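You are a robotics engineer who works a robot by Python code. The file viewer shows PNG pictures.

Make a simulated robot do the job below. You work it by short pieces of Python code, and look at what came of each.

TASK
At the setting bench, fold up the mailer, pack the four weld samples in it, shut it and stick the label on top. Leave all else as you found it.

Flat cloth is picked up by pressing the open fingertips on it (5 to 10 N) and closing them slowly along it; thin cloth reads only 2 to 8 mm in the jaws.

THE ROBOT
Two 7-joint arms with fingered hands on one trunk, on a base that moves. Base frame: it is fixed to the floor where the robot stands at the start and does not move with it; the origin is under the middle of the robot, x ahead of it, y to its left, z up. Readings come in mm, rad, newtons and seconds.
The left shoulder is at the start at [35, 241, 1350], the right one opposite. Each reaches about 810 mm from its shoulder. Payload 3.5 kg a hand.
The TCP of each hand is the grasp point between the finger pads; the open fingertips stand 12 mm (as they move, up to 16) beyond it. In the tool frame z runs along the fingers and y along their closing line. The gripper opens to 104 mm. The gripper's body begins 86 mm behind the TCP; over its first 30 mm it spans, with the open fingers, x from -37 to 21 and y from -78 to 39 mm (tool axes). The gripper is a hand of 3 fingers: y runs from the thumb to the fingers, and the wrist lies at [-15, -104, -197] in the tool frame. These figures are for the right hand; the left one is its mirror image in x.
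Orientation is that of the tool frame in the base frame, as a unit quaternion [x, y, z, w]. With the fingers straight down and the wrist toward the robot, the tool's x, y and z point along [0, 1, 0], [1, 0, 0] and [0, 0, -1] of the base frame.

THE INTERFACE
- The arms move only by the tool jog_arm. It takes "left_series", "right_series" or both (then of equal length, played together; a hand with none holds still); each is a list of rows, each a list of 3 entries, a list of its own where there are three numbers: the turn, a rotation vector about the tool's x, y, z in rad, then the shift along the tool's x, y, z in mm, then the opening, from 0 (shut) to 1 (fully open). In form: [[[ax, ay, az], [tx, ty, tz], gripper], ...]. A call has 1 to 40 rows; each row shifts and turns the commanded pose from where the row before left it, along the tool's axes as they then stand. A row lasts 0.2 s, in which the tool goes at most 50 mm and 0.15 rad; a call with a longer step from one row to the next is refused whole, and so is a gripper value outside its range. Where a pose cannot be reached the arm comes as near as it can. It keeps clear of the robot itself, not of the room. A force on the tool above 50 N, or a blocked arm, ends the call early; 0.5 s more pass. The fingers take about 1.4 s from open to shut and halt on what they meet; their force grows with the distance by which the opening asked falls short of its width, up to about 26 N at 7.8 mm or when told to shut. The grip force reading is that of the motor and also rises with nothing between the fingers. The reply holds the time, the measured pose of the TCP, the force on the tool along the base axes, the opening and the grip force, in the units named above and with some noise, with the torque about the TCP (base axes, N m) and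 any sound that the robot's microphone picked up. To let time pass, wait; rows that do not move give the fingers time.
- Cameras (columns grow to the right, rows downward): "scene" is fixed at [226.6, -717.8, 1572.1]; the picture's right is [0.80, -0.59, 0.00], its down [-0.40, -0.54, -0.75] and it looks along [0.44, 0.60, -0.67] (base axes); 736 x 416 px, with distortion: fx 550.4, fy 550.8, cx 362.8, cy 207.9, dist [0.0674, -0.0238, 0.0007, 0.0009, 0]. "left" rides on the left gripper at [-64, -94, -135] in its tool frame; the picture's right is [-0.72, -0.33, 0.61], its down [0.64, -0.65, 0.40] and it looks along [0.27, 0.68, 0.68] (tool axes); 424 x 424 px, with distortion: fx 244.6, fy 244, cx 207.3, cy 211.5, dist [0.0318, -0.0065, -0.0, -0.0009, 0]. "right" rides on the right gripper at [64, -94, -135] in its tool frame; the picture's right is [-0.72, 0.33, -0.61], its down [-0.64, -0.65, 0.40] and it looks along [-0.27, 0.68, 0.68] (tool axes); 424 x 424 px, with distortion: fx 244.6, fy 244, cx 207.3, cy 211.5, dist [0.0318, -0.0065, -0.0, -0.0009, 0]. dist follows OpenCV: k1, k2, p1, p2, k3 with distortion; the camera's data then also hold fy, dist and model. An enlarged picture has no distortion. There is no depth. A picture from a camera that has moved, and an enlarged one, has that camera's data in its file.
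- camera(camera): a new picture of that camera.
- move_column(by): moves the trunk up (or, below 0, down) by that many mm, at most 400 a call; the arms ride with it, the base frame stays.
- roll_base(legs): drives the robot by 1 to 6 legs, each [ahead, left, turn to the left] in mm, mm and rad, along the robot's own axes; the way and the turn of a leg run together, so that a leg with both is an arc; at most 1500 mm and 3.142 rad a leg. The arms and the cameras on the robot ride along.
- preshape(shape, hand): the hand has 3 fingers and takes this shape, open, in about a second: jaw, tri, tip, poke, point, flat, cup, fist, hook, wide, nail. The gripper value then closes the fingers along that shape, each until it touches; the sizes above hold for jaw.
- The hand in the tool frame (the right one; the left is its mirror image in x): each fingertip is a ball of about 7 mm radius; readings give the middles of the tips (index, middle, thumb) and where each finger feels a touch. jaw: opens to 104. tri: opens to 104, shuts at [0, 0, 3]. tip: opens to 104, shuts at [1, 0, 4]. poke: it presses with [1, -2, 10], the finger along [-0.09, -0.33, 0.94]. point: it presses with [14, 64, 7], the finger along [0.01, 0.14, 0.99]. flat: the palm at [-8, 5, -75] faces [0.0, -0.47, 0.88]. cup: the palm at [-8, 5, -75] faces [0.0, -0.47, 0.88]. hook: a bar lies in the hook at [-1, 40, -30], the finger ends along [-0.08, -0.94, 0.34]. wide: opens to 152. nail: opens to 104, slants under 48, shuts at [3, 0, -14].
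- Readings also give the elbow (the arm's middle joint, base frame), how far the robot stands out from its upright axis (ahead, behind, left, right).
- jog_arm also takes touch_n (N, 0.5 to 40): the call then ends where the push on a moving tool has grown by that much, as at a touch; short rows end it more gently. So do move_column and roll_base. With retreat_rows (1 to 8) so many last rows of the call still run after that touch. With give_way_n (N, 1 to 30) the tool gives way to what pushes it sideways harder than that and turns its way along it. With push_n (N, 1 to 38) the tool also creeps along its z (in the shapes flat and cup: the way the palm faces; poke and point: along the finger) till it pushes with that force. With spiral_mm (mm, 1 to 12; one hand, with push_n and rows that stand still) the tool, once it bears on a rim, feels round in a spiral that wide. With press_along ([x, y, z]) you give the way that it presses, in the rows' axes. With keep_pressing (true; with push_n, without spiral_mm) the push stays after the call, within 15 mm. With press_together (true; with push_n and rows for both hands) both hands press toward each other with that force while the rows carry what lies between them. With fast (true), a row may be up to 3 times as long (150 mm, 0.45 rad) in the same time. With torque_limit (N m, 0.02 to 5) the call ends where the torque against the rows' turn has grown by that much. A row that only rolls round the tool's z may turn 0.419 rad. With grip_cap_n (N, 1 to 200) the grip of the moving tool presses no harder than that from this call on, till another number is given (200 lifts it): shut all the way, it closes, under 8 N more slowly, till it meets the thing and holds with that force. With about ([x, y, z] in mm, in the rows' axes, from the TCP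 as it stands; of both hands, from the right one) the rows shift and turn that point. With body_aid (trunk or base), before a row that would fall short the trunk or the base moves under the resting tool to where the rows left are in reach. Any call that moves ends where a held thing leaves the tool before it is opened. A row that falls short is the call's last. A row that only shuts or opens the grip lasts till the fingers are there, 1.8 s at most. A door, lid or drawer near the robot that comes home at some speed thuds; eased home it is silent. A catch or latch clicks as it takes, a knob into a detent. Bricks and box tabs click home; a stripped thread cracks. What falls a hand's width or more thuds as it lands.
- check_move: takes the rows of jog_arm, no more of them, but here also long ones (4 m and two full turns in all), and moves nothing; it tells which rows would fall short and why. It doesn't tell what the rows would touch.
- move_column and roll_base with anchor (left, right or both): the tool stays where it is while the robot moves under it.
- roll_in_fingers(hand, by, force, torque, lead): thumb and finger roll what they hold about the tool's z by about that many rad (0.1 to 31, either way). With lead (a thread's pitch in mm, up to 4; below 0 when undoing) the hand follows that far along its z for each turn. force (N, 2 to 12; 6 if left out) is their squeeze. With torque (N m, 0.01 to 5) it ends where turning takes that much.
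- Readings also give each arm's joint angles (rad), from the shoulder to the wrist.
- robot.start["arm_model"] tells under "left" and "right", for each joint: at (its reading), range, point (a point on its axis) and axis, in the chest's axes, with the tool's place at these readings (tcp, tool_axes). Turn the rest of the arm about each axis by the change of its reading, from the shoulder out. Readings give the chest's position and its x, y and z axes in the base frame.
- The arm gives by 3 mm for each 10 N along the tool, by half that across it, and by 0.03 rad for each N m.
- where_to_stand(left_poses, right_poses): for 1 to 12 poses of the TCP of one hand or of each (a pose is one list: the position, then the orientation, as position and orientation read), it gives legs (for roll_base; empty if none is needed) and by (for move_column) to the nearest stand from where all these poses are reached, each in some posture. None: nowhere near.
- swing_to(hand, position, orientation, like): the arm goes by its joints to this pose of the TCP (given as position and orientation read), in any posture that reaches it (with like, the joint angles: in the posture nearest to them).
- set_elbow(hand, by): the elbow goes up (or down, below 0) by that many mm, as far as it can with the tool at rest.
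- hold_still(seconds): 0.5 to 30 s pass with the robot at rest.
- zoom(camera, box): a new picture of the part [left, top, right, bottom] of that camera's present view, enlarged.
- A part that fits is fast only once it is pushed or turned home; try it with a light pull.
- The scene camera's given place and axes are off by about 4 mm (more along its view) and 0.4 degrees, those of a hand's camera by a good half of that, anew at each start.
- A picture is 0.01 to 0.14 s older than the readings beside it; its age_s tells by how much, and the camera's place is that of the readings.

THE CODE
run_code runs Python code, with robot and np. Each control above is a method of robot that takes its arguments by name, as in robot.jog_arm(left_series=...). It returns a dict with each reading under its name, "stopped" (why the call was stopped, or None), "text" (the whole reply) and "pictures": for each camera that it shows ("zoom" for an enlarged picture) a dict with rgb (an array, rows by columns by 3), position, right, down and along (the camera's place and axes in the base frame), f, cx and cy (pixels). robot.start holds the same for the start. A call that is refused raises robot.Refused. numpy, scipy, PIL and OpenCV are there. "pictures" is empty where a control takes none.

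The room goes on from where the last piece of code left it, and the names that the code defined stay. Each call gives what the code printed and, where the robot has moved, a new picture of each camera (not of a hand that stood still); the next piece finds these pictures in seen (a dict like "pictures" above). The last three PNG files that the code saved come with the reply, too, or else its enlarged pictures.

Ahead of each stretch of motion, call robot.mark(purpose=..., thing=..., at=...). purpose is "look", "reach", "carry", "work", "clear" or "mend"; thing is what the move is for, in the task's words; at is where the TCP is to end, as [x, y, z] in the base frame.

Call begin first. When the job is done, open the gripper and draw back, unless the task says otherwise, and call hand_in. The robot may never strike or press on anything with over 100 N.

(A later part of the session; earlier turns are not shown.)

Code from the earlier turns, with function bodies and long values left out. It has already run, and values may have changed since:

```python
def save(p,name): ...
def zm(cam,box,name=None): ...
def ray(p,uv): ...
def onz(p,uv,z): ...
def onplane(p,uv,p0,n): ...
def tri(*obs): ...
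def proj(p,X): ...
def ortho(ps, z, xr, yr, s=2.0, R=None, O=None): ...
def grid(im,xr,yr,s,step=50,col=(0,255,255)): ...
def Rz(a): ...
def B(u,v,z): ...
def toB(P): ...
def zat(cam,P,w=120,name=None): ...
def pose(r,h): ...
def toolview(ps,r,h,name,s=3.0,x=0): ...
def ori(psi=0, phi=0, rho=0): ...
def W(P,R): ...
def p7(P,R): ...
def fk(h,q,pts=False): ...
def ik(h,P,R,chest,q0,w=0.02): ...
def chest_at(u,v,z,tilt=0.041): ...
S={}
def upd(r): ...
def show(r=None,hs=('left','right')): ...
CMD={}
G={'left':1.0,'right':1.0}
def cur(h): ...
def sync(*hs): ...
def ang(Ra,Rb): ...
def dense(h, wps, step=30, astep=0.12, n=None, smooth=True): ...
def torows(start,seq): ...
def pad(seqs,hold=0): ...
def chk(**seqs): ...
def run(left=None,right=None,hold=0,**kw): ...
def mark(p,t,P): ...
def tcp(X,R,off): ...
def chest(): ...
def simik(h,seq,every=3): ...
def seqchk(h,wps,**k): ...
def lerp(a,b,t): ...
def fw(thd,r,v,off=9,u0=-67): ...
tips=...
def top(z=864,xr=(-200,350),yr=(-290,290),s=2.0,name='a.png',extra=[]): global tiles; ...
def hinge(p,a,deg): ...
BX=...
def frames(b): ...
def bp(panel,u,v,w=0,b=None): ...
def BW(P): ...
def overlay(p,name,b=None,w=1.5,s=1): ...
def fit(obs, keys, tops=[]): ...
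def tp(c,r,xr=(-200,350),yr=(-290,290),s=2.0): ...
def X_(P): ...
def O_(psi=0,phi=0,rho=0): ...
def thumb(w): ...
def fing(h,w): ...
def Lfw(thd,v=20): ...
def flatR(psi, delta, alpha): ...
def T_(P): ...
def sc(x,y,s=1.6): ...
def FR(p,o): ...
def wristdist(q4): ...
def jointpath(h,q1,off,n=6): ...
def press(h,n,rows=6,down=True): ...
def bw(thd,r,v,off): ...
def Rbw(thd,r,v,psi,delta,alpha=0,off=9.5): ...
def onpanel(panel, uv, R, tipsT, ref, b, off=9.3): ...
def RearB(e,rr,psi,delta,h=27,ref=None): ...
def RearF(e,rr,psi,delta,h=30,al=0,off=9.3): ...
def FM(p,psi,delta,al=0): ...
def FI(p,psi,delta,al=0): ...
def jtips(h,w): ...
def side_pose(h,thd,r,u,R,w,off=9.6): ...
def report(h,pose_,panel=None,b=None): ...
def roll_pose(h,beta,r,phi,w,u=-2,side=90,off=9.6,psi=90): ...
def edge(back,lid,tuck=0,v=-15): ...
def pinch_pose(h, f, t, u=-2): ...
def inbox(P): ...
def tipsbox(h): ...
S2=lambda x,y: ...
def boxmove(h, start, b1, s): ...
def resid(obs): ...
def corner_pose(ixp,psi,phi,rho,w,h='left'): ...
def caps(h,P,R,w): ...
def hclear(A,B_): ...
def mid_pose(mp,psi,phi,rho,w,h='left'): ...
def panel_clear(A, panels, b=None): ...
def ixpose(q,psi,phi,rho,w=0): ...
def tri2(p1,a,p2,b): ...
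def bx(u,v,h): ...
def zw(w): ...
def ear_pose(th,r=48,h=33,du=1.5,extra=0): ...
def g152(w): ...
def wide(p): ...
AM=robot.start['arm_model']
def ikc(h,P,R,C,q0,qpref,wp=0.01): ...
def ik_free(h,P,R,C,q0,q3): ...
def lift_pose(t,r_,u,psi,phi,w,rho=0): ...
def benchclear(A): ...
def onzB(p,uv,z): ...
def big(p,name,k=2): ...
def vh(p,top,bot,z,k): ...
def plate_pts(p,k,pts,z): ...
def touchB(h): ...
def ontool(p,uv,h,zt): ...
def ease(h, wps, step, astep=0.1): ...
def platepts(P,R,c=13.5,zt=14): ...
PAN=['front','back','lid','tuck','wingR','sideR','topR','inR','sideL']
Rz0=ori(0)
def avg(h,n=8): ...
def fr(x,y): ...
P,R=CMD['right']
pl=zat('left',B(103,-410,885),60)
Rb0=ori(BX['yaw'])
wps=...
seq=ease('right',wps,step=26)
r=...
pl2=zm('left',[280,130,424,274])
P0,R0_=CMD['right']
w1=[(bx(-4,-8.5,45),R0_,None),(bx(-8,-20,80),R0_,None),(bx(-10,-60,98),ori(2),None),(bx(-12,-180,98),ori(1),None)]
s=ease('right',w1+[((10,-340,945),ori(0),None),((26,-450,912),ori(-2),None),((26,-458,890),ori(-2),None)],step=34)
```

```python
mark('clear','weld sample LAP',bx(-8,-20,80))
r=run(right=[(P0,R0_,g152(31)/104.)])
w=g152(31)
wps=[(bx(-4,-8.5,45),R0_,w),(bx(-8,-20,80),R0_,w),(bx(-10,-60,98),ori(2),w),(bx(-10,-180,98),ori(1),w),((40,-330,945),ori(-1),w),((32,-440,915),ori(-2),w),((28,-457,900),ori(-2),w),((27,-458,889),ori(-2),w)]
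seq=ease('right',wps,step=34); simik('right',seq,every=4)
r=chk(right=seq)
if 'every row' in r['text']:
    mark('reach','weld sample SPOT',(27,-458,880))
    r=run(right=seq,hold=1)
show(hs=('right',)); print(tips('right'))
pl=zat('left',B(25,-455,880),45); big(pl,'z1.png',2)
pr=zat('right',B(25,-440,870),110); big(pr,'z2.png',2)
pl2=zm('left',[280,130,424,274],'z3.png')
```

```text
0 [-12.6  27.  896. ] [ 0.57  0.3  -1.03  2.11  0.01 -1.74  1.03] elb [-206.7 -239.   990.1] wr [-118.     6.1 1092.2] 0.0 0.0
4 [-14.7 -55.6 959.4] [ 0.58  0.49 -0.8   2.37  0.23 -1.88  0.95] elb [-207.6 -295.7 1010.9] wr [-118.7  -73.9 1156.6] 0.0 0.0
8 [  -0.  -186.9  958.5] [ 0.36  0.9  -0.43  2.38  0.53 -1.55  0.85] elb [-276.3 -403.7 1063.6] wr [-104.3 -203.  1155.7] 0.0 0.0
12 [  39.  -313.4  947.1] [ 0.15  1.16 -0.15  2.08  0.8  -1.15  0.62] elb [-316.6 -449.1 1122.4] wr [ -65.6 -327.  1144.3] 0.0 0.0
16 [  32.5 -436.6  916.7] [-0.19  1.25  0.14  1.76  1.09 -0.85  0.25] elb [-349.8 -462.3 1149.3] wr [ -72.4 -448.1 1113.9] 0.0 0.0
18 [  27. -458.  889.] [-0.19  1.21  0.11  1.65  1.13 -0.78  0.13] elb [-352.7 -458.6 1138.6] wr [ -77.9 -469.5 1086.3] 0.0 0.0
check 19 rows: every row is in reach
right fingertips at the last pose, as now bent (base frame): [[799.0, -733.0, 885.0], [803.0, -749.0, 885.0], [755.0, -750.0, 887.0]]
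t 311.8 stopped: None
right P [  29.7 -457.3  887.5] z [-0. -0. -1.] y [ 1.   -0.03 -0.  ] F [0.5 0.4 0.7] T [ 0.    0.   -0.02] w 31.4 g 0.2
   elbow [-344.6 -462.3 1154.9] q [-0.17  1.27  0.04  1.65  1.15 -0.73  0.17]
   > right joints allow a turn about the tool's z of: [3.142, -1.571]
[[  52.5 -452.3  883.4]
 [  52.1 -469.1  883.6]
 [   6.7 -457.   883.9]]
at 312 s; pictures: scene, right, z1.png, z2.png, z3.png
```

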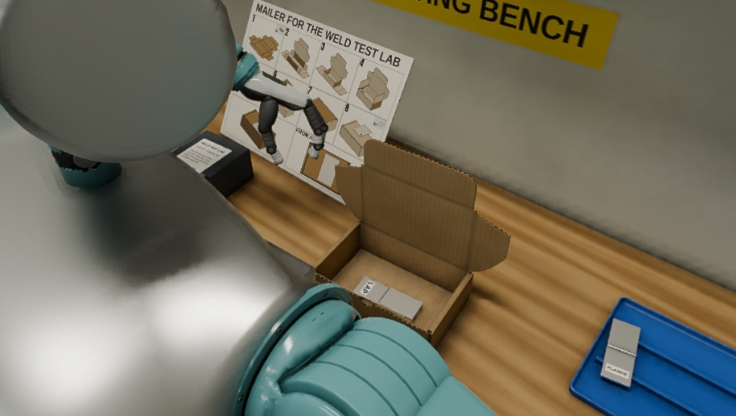

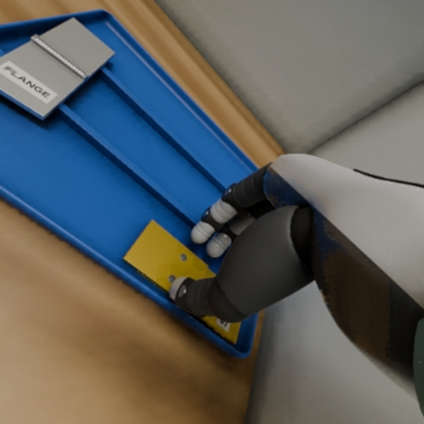

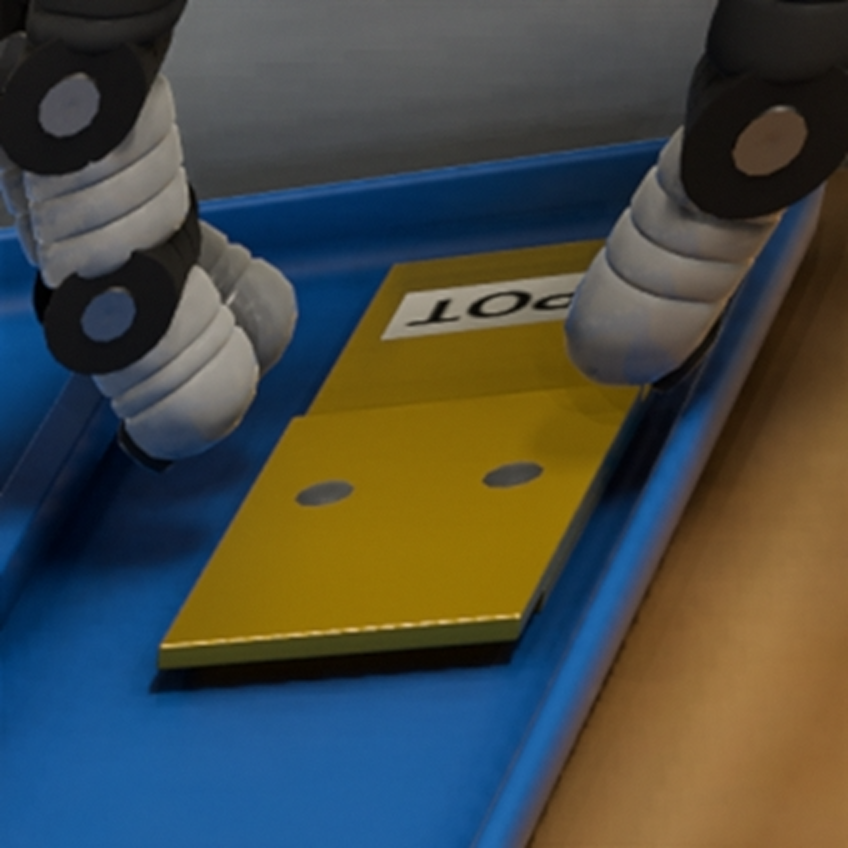

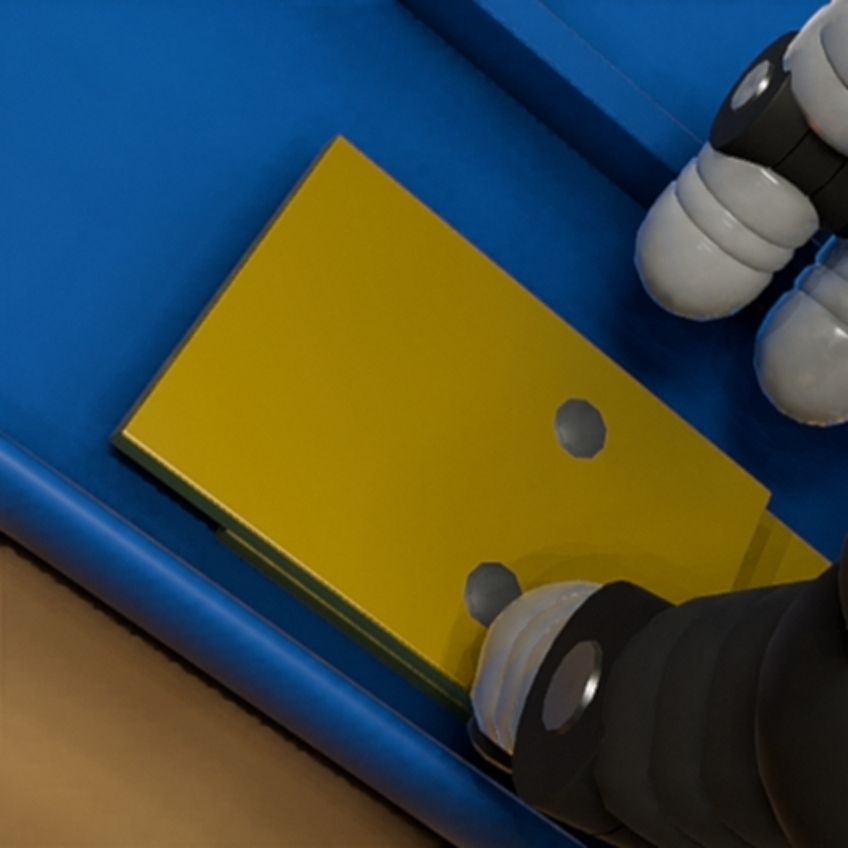

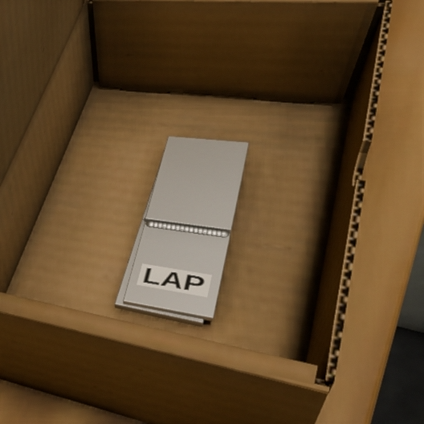

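```python
print('SPOT',plate_pts(pr,2,[(122,431),(340,134),(770,492),(470,692)],869.8),'rim',plate_pts(pr,2,[(3,435),(580,846)],872.8))
sync('right'); P,R=CMD['right']; R2=ori(-2)
mark('reach','weld sample SPOT',(28,-457.5,880))
seq=dense('right',[((28,-457.5,883),R2,g152(28.2)),((28,-457.5,872),R2,None)],step=2.2)
r=run(right=seq,touch_n=3)
show(hs=('right',)); print(tips('right')); touchB('right')
pl=zat('left',B(25,-455,880),45); big(pl,'z1.png',2)
```

```text
SPOT [[7.7, -416.0], [45.3, -417.6], [42.7, -477.0], [6.0, -455.2]] rim [[0.5, -407.8], [-1.3, -469.7]]
STOPPED stopped in row 7 (right hand): the force on the tool changed by as much as was asked; the commanded pose now lies on the row's line, as far along as the tool got
t 313.7 stopped: stopped in row 7 (right hand): the force on the tool changed by as much as was asked; the commanded pose now lies on the row's line, as far along as the tool got
right P [  27.6 -456.4  881.3] z [ 0.  0. -1.] y [ 1.   -0.03  0.  ] F [0.9 0.5 0.4] T [ 0.04 -0.01  0.  ] w 28.1 g 0.1
   elbow [-348.2 -465.1 1148.4] q [-0.18  1.26  0.04  1.64  1.15 -0.7   0.16]
   > right_touch: [-, -, [2.5, -28.5, 6.9]]
   > right joints allow a turn about the tool's z of: [1.92, -1.571]
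   > stopped in row 7 (right hand): the force on the tool changed by as much as was asked; the commanded pose now lies on the row's line, as far along as the tool got
[[  49.  -451.1  876.6]
 [  48.5 -467.8  877.7]
 [   5.7 -456.1  878.3]]
touch [None, None, [-0.8, -453.0, 874.4]]
at 314 s; pictures: scene, right, z1.png
```

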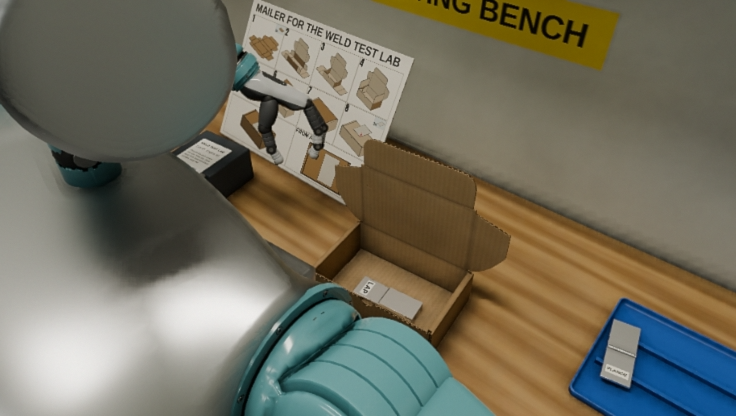

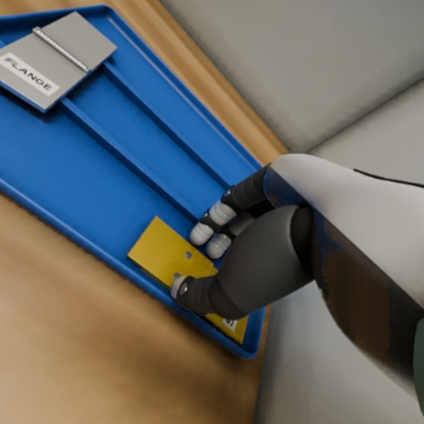

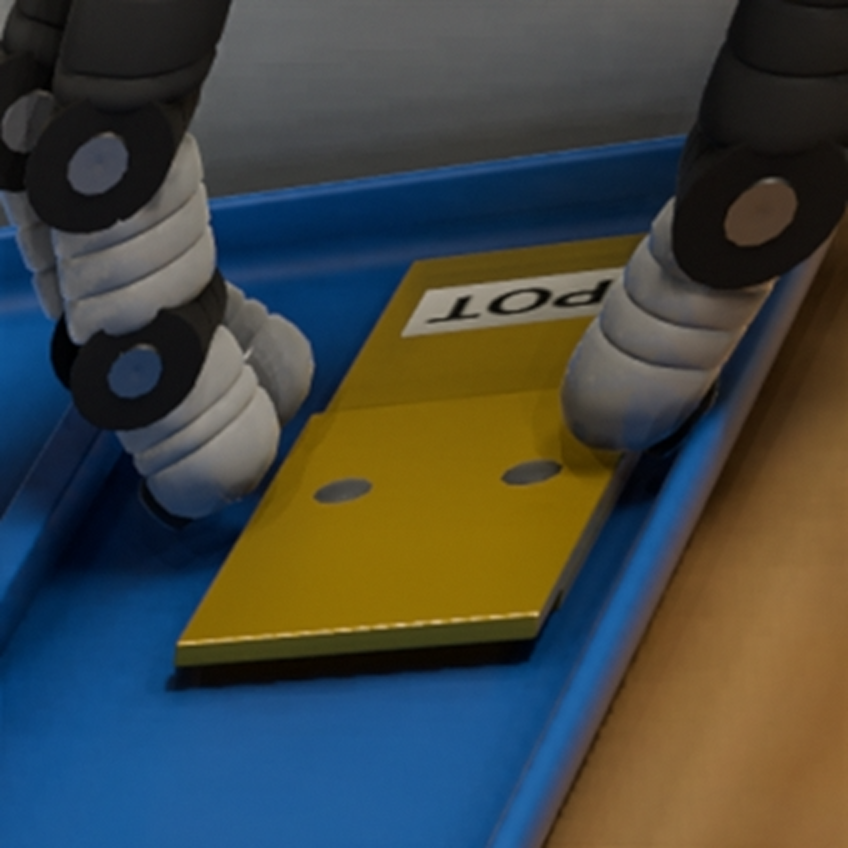

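```python
P,R=CMD['right']
mark('work','weld sample SPOT',(28.5,-457,879))
Pd=np.array([P[0]+1.2,-457,P[2]-3.6])
r=run(right=[(Pd,R2,G['right']),(Pd,R2,G['right'])])
show(hs=('right',)); print(tips('right')); touchB('right')
r=run(right=[(Pd,R2,0.0),(Pd,R2,0.0),(Pd,R2,0.0)],grip_cap_n=14)
show(hs=('right',)); print(tips('right')); touchB('right')
pl=zat('left',B(25,-455,880),45); big(pl,'z1.png',2)
```

```text
t 314.5 stopped: None
right P [  28.2 -458.4  880.2] z [ 0.  0. -1.] y [ 1.   -0.03  0.  ] F [1.  1.2 7.3] T [-0.    0.18 -0.01] w 28.2 g 0.0
   elbow [-348.3 -462.2 1149.3] q [-0.17  1.25  0.03  1.63  1.15 -0.7   0.15]
   > right_touch: [-, -, [1.5, -26.1, 7.9]]
   > right joints allow a turn about the tool's z of: [1.92, -1.571]
[[  49.7 -453.1  875.5]
 [  49.2 -469.7  876.6]
 [   6.3 -458.1  877.2]]
touch [None, None, [2.2, -456.0, 872.3]]
t 315.7 stopped: None
right P [  28.6 -458.   880.3] z [ 0.01  0.   -1.  ] y [ 1.   -0.04  0.01] F [ 1.3 -0.2  8. ] T [ 0.04  0.02 -0.12] w 14.7 g 13.6
   elbow [-350.2 -460.4 1146.2] q [-0.18  1.25  0.04  1.64  1.13 -0.7   0.17]
   > left_mean force: [0.28, -0.26, 0.17]
   > right_mean force: [0.32, 0.48, 7.65]
   > right_touch: [[8.8, 14.2, 12.0], [-14.1, 14.6, 11.5], [-5.3, -24.0, 12.1]]
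   > right joints allow a turn about the tool's z of: [1.92, -1.571]
[[  41.7 -453.   874.6]
 [  43.7 -469.9  876.5]
 [   7.6 -457.9  875.8]]
touch [[43.2, -449.8, 868.4], [42.6, -472.7, 868.9], [4.4, -462.2, 868.0]]
at 316 s; pictures: scene, right, z1.png
```

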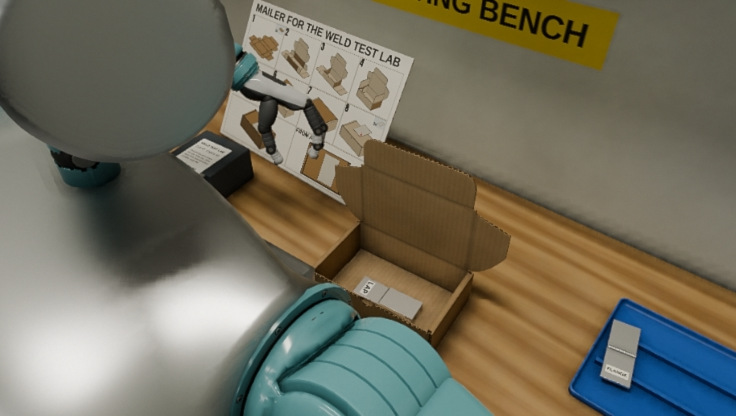

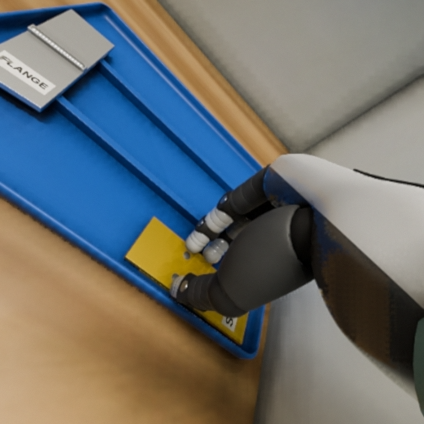

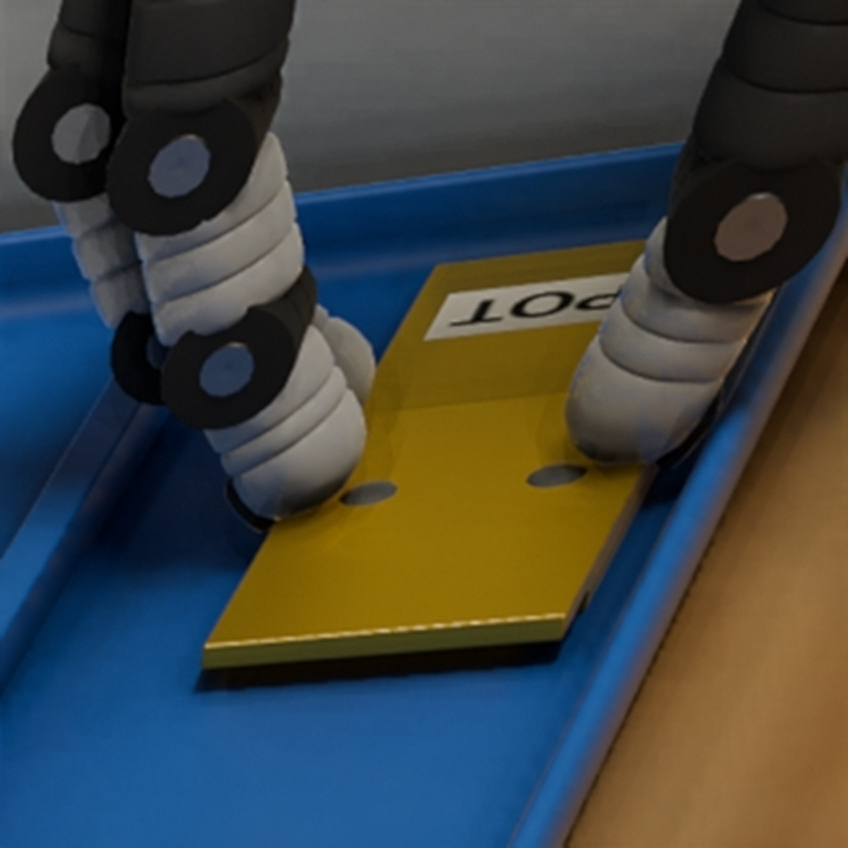

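```python
mark('carry','weld sample SPOT',bx(-3,8,26))
P,R=CMD['right']
seq=[(P+[0.15*dz,0.1*dz,dz],R2,0.0) for dz in (2,4.5,7.5,11.5,17,24)]
r=run(right=seq)
show(hs=('right',)); print(tips('right')); touchB('right')
pl=zat('left',B(28,-455,885),60); big(pl,'z1.png',2)
pp=robot.camera(camera='right')['pictures']['right']
print('LAP in box',[np.round(inbox(onzB(pl2,uv,z)),1).tolist() for uv,z in (((123,301),869),((212,316),869),((249,142),871.5),((168,136),871.5),((146,219),871.5))])
```

```text
t 317.3 stopped: None
right P [  29.2 -455.9  901.4] z [ 0.  0. -1.] y [ 1.   -0.04  0.  ] F [ 0.5 -0.2 -1.9] T [ 0.05 -0.    0.  ] w 14.6 g 13.9
   elbow [-347.1 -467.8 1164.3] q [-0.22  1.29  0.1   1.68  1.16 -0.74  0.2 ]
   > right_touch: [[7.9, 13.9, 12.7], [-15.5, 14.9, 11.9], [-6.7, -21.9, 12.0]]
   > right joints allow a turn about the tool's z of: [1.745, -1.745]
[[  42.3 -450.9  895.6]
 [  45.2 -466.9  896.6]
 [   8.1 -455.8  897.4]]
touch [[43.4, -448.6, 888.7], [43.5, -472.0, 889.5], [7.0, -461.8, 889.4]]
LAP in box [[8.7, 52.2, 7.6], [-29.0, 49.9, 7.6], [-26.1, -61.5, 10.1], [12.5, -60.0, 10.1], [10.0, 1.3, 10.1]]
at 317 s; pictures: scene, right, z1.png
```

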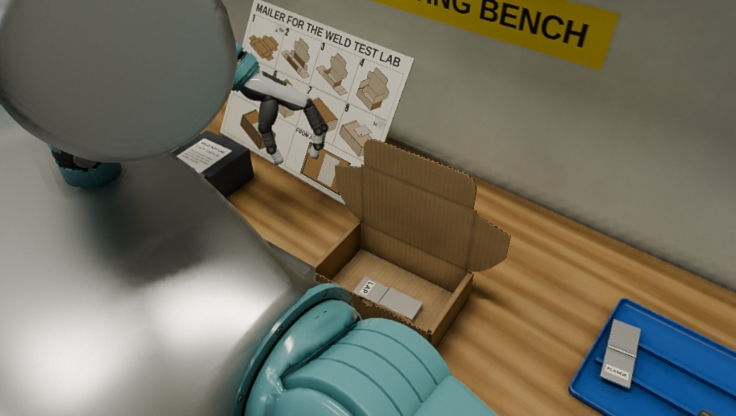

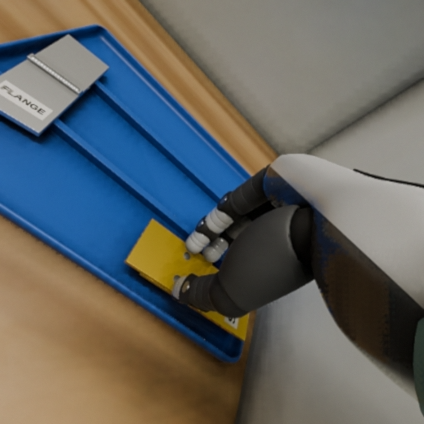

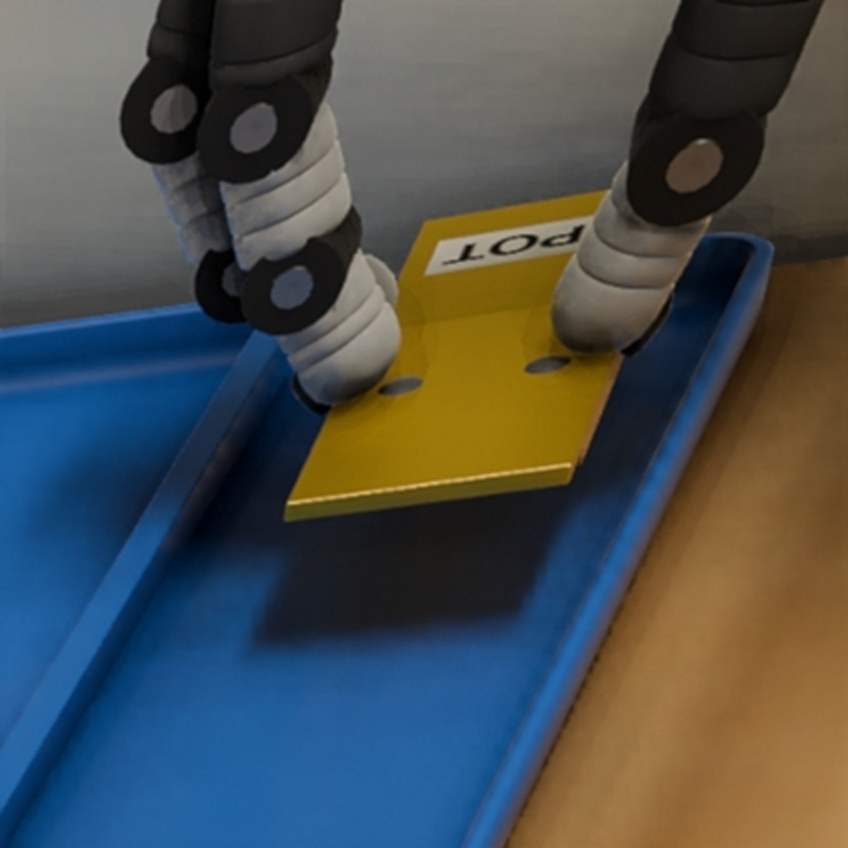

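```python
wps=[((42,-435,915),ori(-2),0),((55,-320,945),ori(-1),0),(bx(-10,-190,100),ori(1),0),(bx(-8,-60,102),ori(2.5),0),(bx(-5,-12,84),Rb0,0),(bx(-4,-7,55),Rb0,0),(bx(-4,-7,34),Rb0,0)]
seq=ease('right',wps,step=26); simik('right',seq[:10],every=2)
print(len(seq),min(panel_clear(caps('right',P,R,16),PAN) for P,R,g in seq),min(panel_clear(platepts(P,R,-13,17),PAN) for P,R,g in seq))
r=chk(right=seq)
if 'every row' in r['text']:
    mark('carry','weld sample SPOT',bx(-4,-7,27))
    r=run(right=seq)
    if not r['stopped']:
        r=run(right=dense('right',[(bx(-4,-7,21),Rb0,0)],step=2.5),touch_n=2.5)
show(hs=('right',)); print(inbox(cur('right')[0]))
pl2=zm('left',[280,130,424,274]); big(pl2,'z1.png',2)
ps=zm('scene',[580,305,680,395],'z2.png')
```

```text
0 [  36.6 -447.4  907.3] [-0.14  1.29  0.04  1.69  1.13 -0.77  0.23] elb [-342.9 -465.5 1158.4] wr [ -68.2 -458.9 1104.5] 0.0 0.0
2 [  46.7 -411.7  924. ] [-0.03  1.27 -0.03  1.79  1.03 -0.88  0.35] elb [-333.6 -462.8 1151.6] wr [ -58.1 -423.5 1121.2] 0.0 0.0
4 [  53.2 -360.7  937.7] [ 0.13  1.2  -0.12  1.92  0.9  -1.03  0.49] elb [-319.5 -454.3 1132.3] wr [ -51.5 -373.3 1134.9] 0.0 0.0
6 [  54.7 -313.1  946. ] [ 0.25  1.11 -0.21  2.03  0.8  -1.18  0.58] elb [-302.9 -441.9 1111.1] wr [ -49.9 -326.5 1143.3] 0.0 0.0
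8 [  41.  -267.9  952.2] [ 0.29  1.05 -0.27  2.15  0.71 -1.3   0.68] elb [-294.1 -431.6 1095.8] wr [ -63.5 -282.3 1149.4] 0.0 0.0
9 [  28.6 -244.1  955. ] [ 0.3   1.01 -0.3   2.23  0.66 -1.37  0.74] elb [-291.  -426.1 1087.9] wr [ -75.8 -259.  1152.3] 0.0 0.0
24 (16.3, 'lid') (15.6, 'topR')
check 24 rows: every row is in reach
right fingertips at the last pose, as now bent (base frame): [[614.0, -280.0, 892.0], [623.0, -294.0, 892.0], [584.0, -298.0, 893.0]]
STOPPED stopped in row 4 (right hand): the force on the tool changed by as much as was asked; the commanded pose now lies on the row's line, as far along as the tool got
t 323.9 stopped: stopped in row 4 (right hand): the force on the tool changed by as much as was asked; the commanded pose now lies on the row's line, as far along as the tool got
right P [-12.3  26.6 891.1] z [-0.  0. -1.] y [ 1.    0.06 -0.  ] F [ 0.5 -0.1  0. ] T [ 0.02 -0.04 -0.04] w 14.4 g 13.5
   elbow [-210.8 -238.4  990.4] q [ 0.56  0.3  -1.03  2.1   0.01 -1.73  1.03]
   > right_touch: [[7.9, 14.4, 12.1], [-15.6, 14.8, 12.4], [-7.0, -22.9, 11.5]]
   > right joints allow a turn about the tool's z of: [0.524, -4.363]
   > stopped in row 4 (right hand): the force on the tool changed by as much as was asked; the commanded pose now lies on the row's line, as far along as the tool got
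[-3.7 -8.9 29.7]
at 324 s; pictures: scene, right, z1.png, z2.png
```

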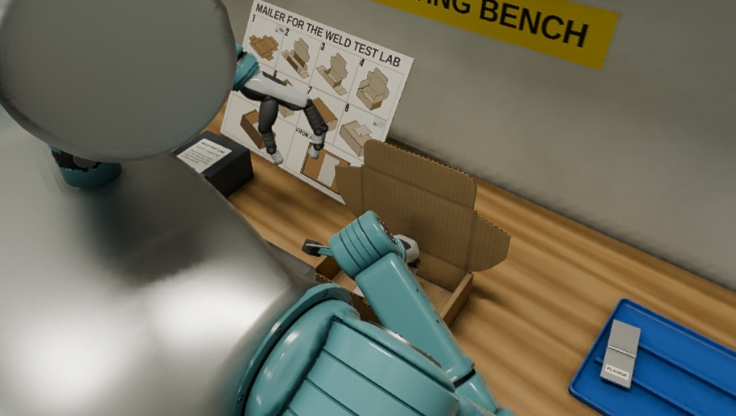

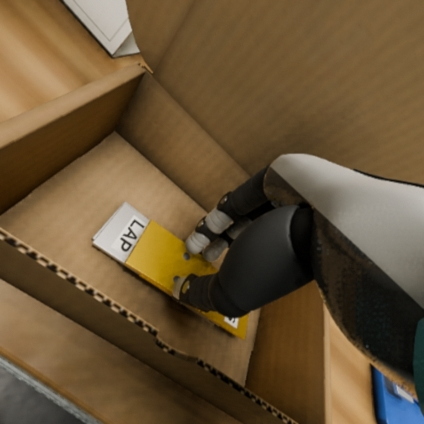

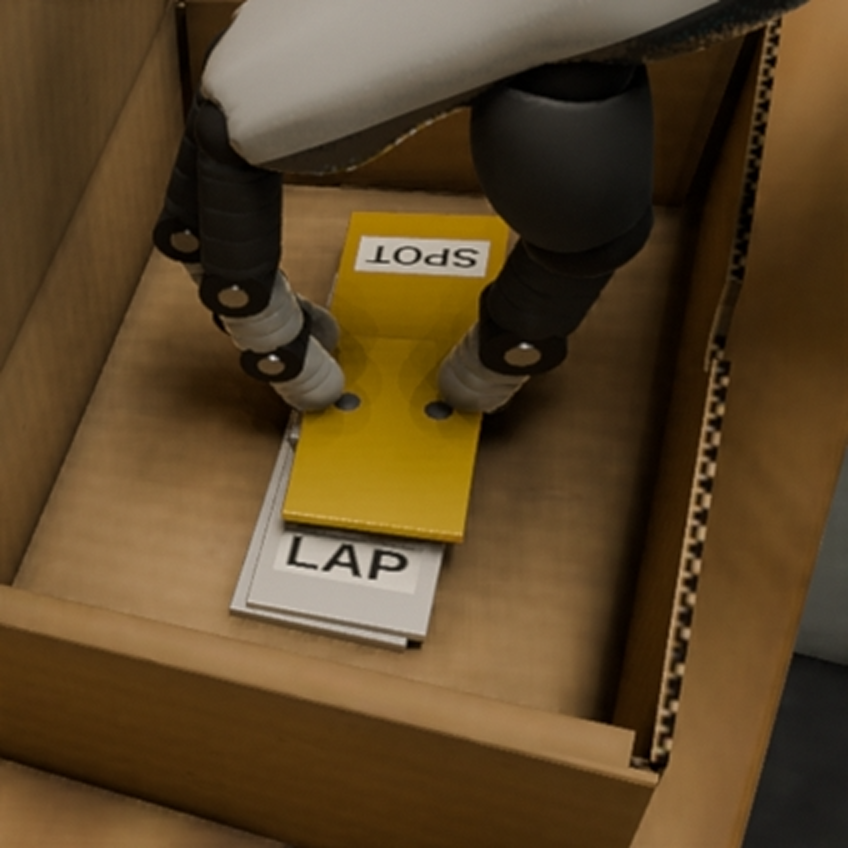

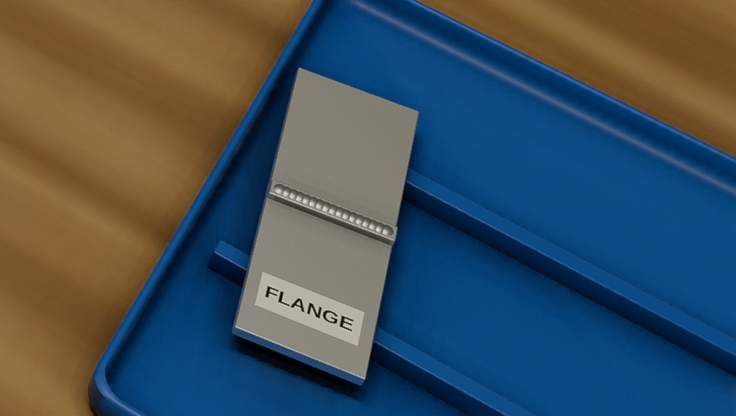

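```python
c=np.array(plate_pts(ps,1,[(299,68),(419,111),(366,377),(233,327)],877)); print(c,c.mean(0))
ax=(c[0]+c[1]-c[2]-c[3]); print('yaw',np.degrees(np.arctan2(ax[1],ax[0])),np.linalg.norm(ax)/2,np.linalg.norm(c[0]-c[1]))
print('ridge',plate_pts(ps,1,[(272,186),(396,230)],881),'left rim',plate_pts(ps,1,[(108,372),(215,185),(320,5)],873),'rails',plate_pts(ps,1,[(220,241),(410,169),(600,272)],872.5))
P0,R0_=CMD['right']; w=g152(40); w2=g152(52)
for psi in (-80,100):
    wps=[(bx(-4,-8.5,55),R0_,w),(bx(-8,-20,84),R0_,w),(bx(-10,-60,98),ori(2),w),(bx(-10,-175,98),ori(psi*0.12),w),((50,-265,948),ori(psi*0.55),w2),((98,-293,920),ori(psi*0.95),w2),((101,-293,895),ori(psi),w2)]
    s=ease('right',wps,step=34,astep=0.13); print(psi,len(s)); simik('right',s,every=4)
    print(min(panel_clear(caps('right',P,R,g*152),PAN) for P,R,g in s[4:]))
    rr=robot.check_move(right_series=torows(CMD['right'],s)); print(rr['text'].split('\n')[0])
```

```text
[[ 154.4 -266.3]
 [ 161.  -303.3]
 [  53.4 -320.7]
 [  45.9 -283.2]] [ 103.7 -293.4]
yaw 9.018911923765499 109.40258223643535 37.58403916558198
ridge [[99.8, -275.1], [107.1, -311.5]] left rim [[11.2, -258.7], [95.9, -260.5], [188.8, -262.9]] rails [[76.9, -269.2], [140.4, -308.2], [137.6, -367.2]]
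-80 18
0 [-12.4  26.9 904. ] [ 0.59  0.29 -1.02  2.12  0.03 -1.77  1.02] elb [-203.1 -236.4  991.2] wr [-115.3    5.4 1101.5] 0.0 0.0
4 [-14.6 -61.5 959.4] [ 0.58  0.48 -0.79  2.37  0.2  -1.92  0.98] elb [-208.7 -293.6 1008.6] wr [-119.4  -73.5 1156.6] 0.0 0.0
8 [   6.3 -193.8  957.4] [ 0.42  0.73 -0.48  2.36  0.28 -1.87  1.1 ] elb [-254.1 -364.  1031.3] wr [ -96.1 -168.5 1154.6] 0.0 0.0
12 [  63.3 -275.4  944.2] [ 0.53  0.65 -0.42  2.01  0.15 -1.95  1.29] elb [-226.5 -347.5 1032.4] wr [ -13.1 -202.7 1141.4] 0.0 0.0
16 [  99.7 -293.   909.9] [ 0.83  0.67 -0.79  1.62  0.32 -1.98  1.82] elb [-171.1 -343.5 1074.3] wr [  63.2 -194.  1107.2] 0.0 0.0
17 [ 101. -293.  895.] [ 0.82  0.65 -0.79  1.57  0.3  -1.96  1.85] elb [-170.5 -337.4 1069.2] wr [  68.  -192.7 1092.2] 0.0 0.0
(16.4, 'lid')
every row is in reach
100 21
0 [-12.4  26.9 904. ] [ 0.59  0.29 -1.02  2.12  0.03 -1.77  1.02] elb [-203.1 -236.4  991.2] wr [-115.3    5.4 1101.5] 0.0 0.0
4 [-14.7 -57.6 959.4] [ 0.58  0.51 -0.78  2.37  0.26 -1.84  0.91] elb [-209.9 -303.1 1012.8] wr [-117.5  -81.4 1156.6] 0.0 0.0
8 [   0.  -178.3  958.4] [ 0.36  1.02 -0.41  2.32  0.81 -1.28  0.49] elb [-282.8 -425.1 1090.1] wr [ -90.6 -232.4 1155.7] 0.0 0.0
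12 [  43.6 -258.5  949.8] [ 0.45  1.08 -0.34  1.84  1.44 -1.16 -0.51] elb [-275.1 -436.2 1114.1] wr [ -11.2 -348.7 1147. ] 0.0 0.0
16 [  81.1 -287.   937.5] [ 0.79  0.88 -0.47  1.31  1.59 -1.52 -1.23] elb [-203.6 -396.2 1104.9] wr [  74.7 -392.3 1134.7] 0.0 0.0
20 [ 101. -293.  895.] [ 1.03  0.67 -0.62  0.78  1.5  -1.71 -1.8 ] elb [-140.5 -344.8 1116.8] wr [ 134.1 -393.2 1092.2] 0.0 0.0
(16.9, 'wingR')
every row is in reach
at 324 s; pictures: scene
```

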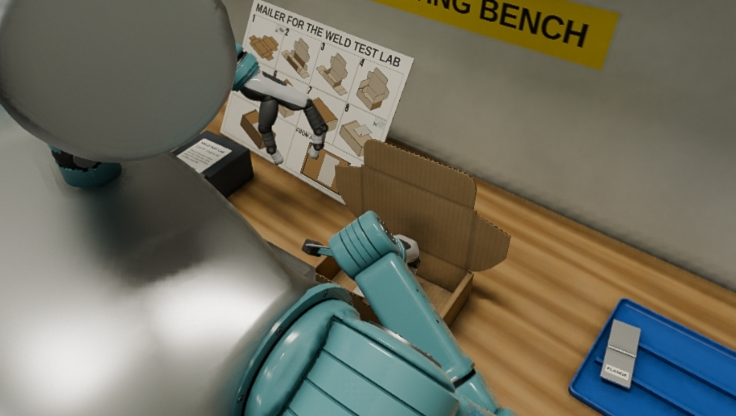

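```python
mark('clear','weld sample SPOT',bx(-8,-20,84))
r=run(right=[(P0,R0_,g152(29)/104.)])
w=g152(29); w2=g152(40); psi=-80
wps=[(bx(-4,-8.5,55),R0_,w),(bx(-8,-20,84),R0_,w),(bx(-10,-60,98),ori(2,0,2),w),(bx(-10,-175,98),ori(psi*0.12,0,5),g152(34)),((50,-265,948),ori(psi*0.55,0,6),w2),((101,-294,918),ori(psi*0.95,0,6),w2),((104,-294.5,896),ori(psi,0,6),w2)]
seq=ease('right',wps,step=34,astep=0.13); simik('right',seq,every=4)
print(min(panel_clear(caps('right',P,R,g*152),PAN) for P,R,g in seq[4:]))
r=chk(right=seq)
if 'every row' in r['text']:
    mark('reach','weld sample FLANGE',(104,-294.5,882))
    r=run(right=seq,hold=1)
show(hs=('right',)); print(tips('right'))
pr=zat('right',B(104,-290,877),150); big(pr,'z1.png',2)
ps=zm('scene',[580,305,680,395],'z2.png')
pl2=zm('left',[280,130,424,274],'z3.png')
```

```text
0 [-12.4  26.9 904.1] [ 0.58  0.29 -1.02  2.12  0.03 -1.77  1.02] elb [-203.1 -236.4  991.2] wr [-115.3    5.4 1101.5] 0.0 0.0
4 [-14.6 -61.8 959.4] [ 0.54  0.5  -0.75  2.38  0.22 -1.87  1.  ] elb [-217.1 -300.6 1007.1] wr [-119.9  -84.  1155.4] 0.0 0.0
8 [   6.4 -194.3  957.4] [ 0.34  0.76 -0.4   2.38  0.33 -1.76  1.13] elb [-272.5 -373.2 1031.7] wr [-103.1 -185.7 1152.2] 0.0 0.0
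12 [  62.5 -274.6  944.4] [ 0.44  0.68 -0.34  2.08  0.18 -1.85  1.33] elb [-246.4 -355.7 1028.1] wr [ -30.8 -215.7 1138.9] 0.0 0.0
16 [ 102.5 -294.3  910.7] [ 0.6   0.49 -0.4   1.7  -0.04 -1.95  1.59] elb [-199.8 -304.8 1020.5] wr [  45.5 -199.8 1105.2] 0.0 0.0
17 [ 104.  -294.5  896. ] [ 0.6   0.47 -0.41  1.65 -0.07 -1.93  1.63] elb [-199.7 -298.8 1017.2] wr [  50.8 -197.8 1090.5] 0.0 0.0
(18.7, 'lid')
check 18 rows: every row is in reach
right fingertips at the last pose, as now bent (base frame): [[820.0, -583.0, 893.0], [805.0, -590.0, 891.0], [795.0, -545.0, 893.0]]
t 328.9 stopped: None
right P [ 103.6 -293.3  897.2] z [ 0.1   0.02 -0.99] y [ 0.18 -0.98 -0.  ] F [-0.2  1.1 -0.1] T [-0.01  0.02 -0.02] w 40.3 g 0.1
   elbow [-199.4 -296.7 1018. ] q [ 0.59  0.47 -0.41  1.65 -0.07 -1.93  1.63]
   > right joints allow a turn about the tool's z of: [0.175, -4.538]
[[ 114.5 -319.1  893.5]
 [  97.9 -322.2  892.1]
 [  99.3 -266.7  893.6]]
at 329 s; pictures: scene, right, z1.png, z2.png, z3.png
```

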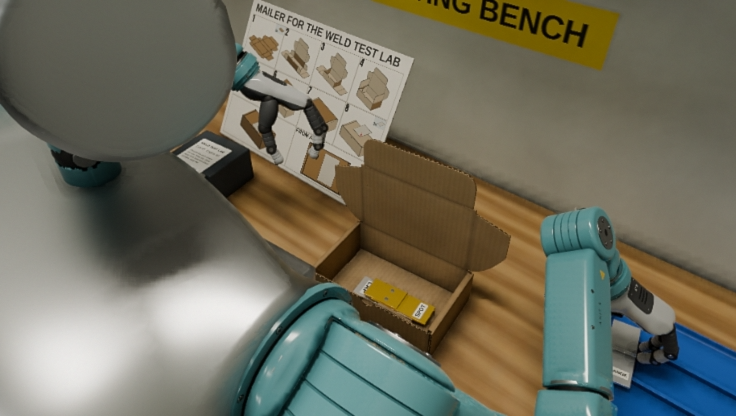

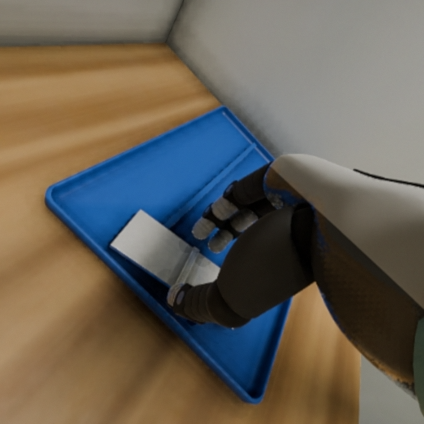

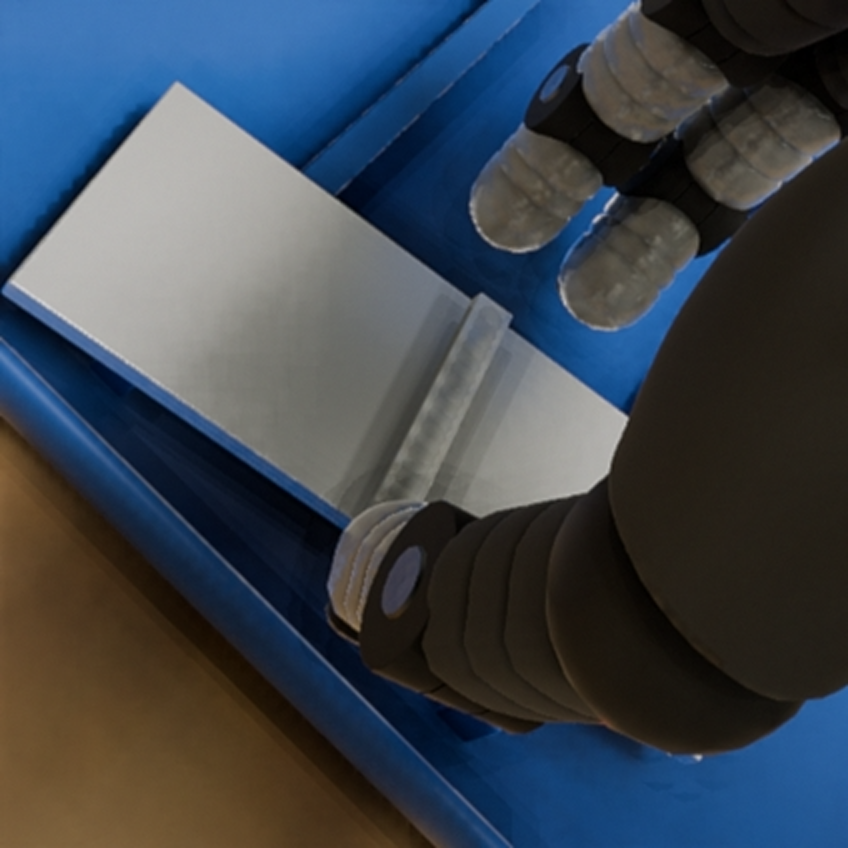

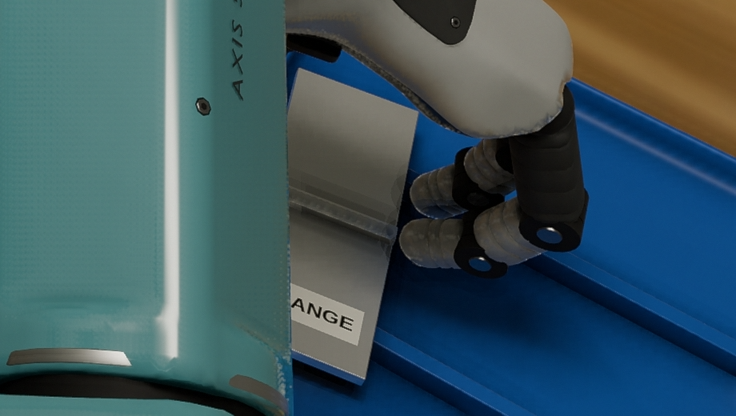

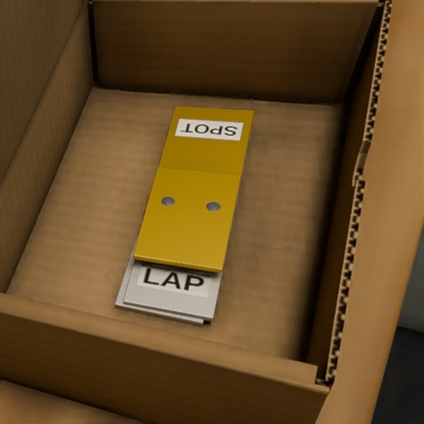

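```python
for z in (876,877.5,879): print(z,plate_pts(pr,2,[(10,283),(178,81),(627,418),(348,518)],z),'scene',plate_pts(ps,1,[(299,68),(419,111),(366,377)],z))
print('ridge',plate_pts(pr,2,[(481,292),(513,316)],881.5),'rim',plate_pts(pr,2,[(3,340),(250,595),(510,846)],874))
print('SPOT in box',[np.round(inbox(onzB(pl2,uv,z)),1).tolist() for uv,z in (((133,256),877.5),((221,269),877.5),((253,110),875),((175,106),875),((158,166),877.5))])
```

```text
876 [[155.3, -265.8], [161.3, -303.2], [80.9, -315.4], [105.5, -273.5]] scene [[155.3, -266.3], [161.9, -303.3], [54.2, -320.8]]
877.5 [[155.2, -265.1], [161.1, -302.2], [81.4, -314.3], [105.8, -272.8]] scene [[153.9, -266.3], [160.5, -303.3], [53.0, -320.7]]
879 [[155.0, -264.4], [160.9, -301.1], [81.9, -313.1], [106.1, -272.0]] scene [[152.5, -266.3], [159.1, -303.2], [51.8, -320.6]]
ridge [[110.7, -309.2], [105.0, -310.1]] rim [[151.0, -261.1], [109.0, -258.9], [65.0, -258.1]]
SPOT in box [[9.5, 30.5, 16.1], [-28.1, 28.7, 16.1], [-24.3, -82.5, 13.6], [13.4, -80.9, 13.6], [11.6, -31.2, 16.1]]
at 329 s; pictures: none, as the robot has not moved
```

```python
P,R=CMD['right']
seq=dense('right',[(P+[0,0,-17],R,None)],n=4)
r=run(right=seq,touch_n=3)
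print(cur('right')[0],tips('right'))
if not r['stopped']:
    P,R=CMD['right']
    r=run(right=[(P,R,0.0),(P,R,0.0)],grip_cap_n=14)
show(hs=('right',)); touchB('right')
ps=zm('scene',[580,305,680,395],'z2.png')
```

```text
STOPPED stopped in row 4 (right hand): the force on the tool changed by as much as was asked; the commanded pose now lies on the row's line, as far along as the tool got
[ 104.8 -293.6  886.3] [[ 115.8 -319.4  882.6]
 [  99.3 -322.4  881.1]
 [ 100.5 -266.9  882.8]]
t 330.4 stopped: stopped in row 4 (right hand): the force on the tool changed by as much as was asked; the commanded pose now lies on the row's line, as far along as the tool got
right P [ 104.8 -293.6  886.3] z [ 0.11  0.02 -0.99] y [ 0.18 -0.98 -0.  ] F [ 0.6 -0.1  3.2] T [ 0.05 -0.01  0.  ] w 39.2 g 0.0
   elbow [-201.8 -294.7 1016.5] q [ 0.58  0.46 -0.41  1.63 -0.07 -1.9   1.64]
   > right_touch: [-, -, [1.3, -30.9, 12.7]]
   > right joints allow a turn about the tool's z of: [1.92, -4.363]
   > stopped in row 4 (right hand): the force on the tool changed by as much as was asked; the commanded pose now lies on the row's line, as far along as the tool got
touch [None, None, [102.0, -262.7, 873.9]]
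at 330 s; pictures: scene, right, z2.png
```

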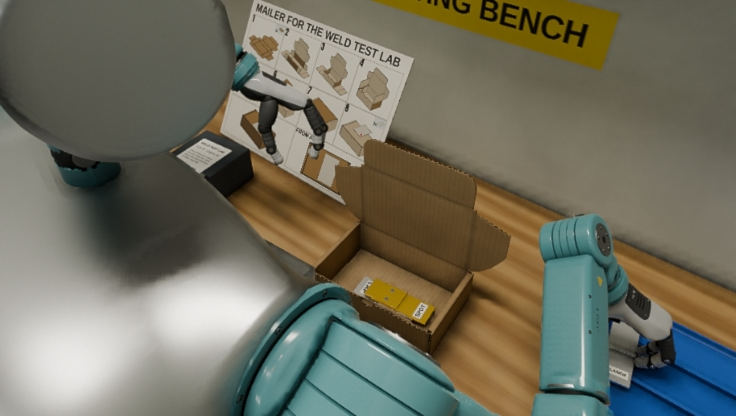

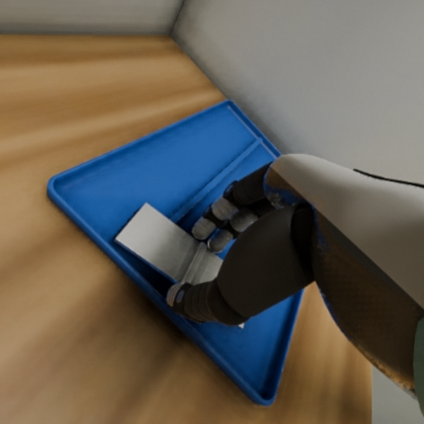

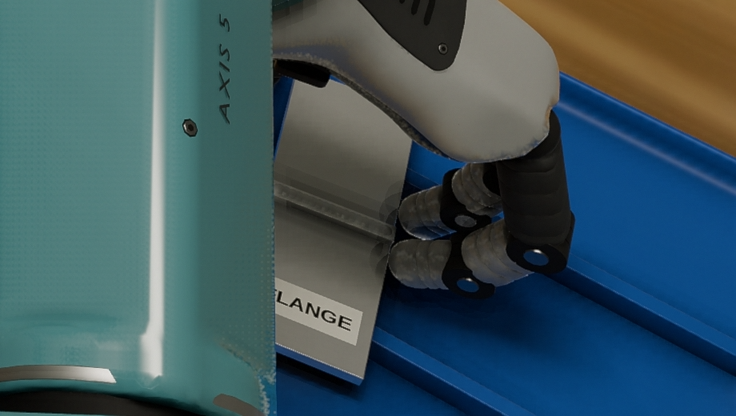

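```python
P,R=CMD['right']; R=ori(-80,0,6)
seq=dense('right',[(P+[0.7,-4.2,0.3],R,None)],n=2)
r=run(right=seq)
P1=CMD['right'][0]
r=run(right=dense('right',[(P1+[0.3,-1.5,-6],R,None)],n=3),touch_n=3)
print(cur('right')[0],tips('right')); touchB('right')
if cur('right')[0][2]<883:
    P,R=CMD['right']
    r=run(right=[(P,R,0.0),(P,R,0.0)],grip_cap_n=14)
show(hs=('right',)); touchB('right')
ps=zm('scene',[580,305,680,395],'z2.png')
pr=zat('right',B(104,-295,877),150); big(pr,'z1.png',2)
```

```text
[ 104.8 -298.9  879.8] [[ 115.5 -324.7  876.1]
 [  98.9 -327.7  874.6]
 [  99.8 -271.2  877. ]]
touch []
t 333.2 stopped: None
right P [ 104.8 -299.1  879.6] z [ 0.1   0.02 -0.99] y [ 0.17 -0.99 -0.  ] F [ 0.9  1.3 -0.4] T [ 0.02 -0.01 -0.04] w 32.9 g 14.1
   elbow [-205.  -298.6 1016.6] q [ 0.57  0.46 -0.4   1.61 -0.07 -1.87  1.64]
   > left_mean force: [-0.12, -0.11, -0.32]
   > right_mean force: [0.11, -0.11, -0.09]
   > right_touch: [[6.3, 18.6, 3.9], [-11.8, 18.6, 3.9], [-0.2, -19.3, 3.3]]
   > right joints allow a turn about the tool's z of: [1.92, -3.84]
touch [[114.5, -316.3, 876.3], [96.8, -319.4, 874.4], [101.7, -280.1, 876.3]]
at 333 s; pictures: scene, right, z2.png, z1.png
```

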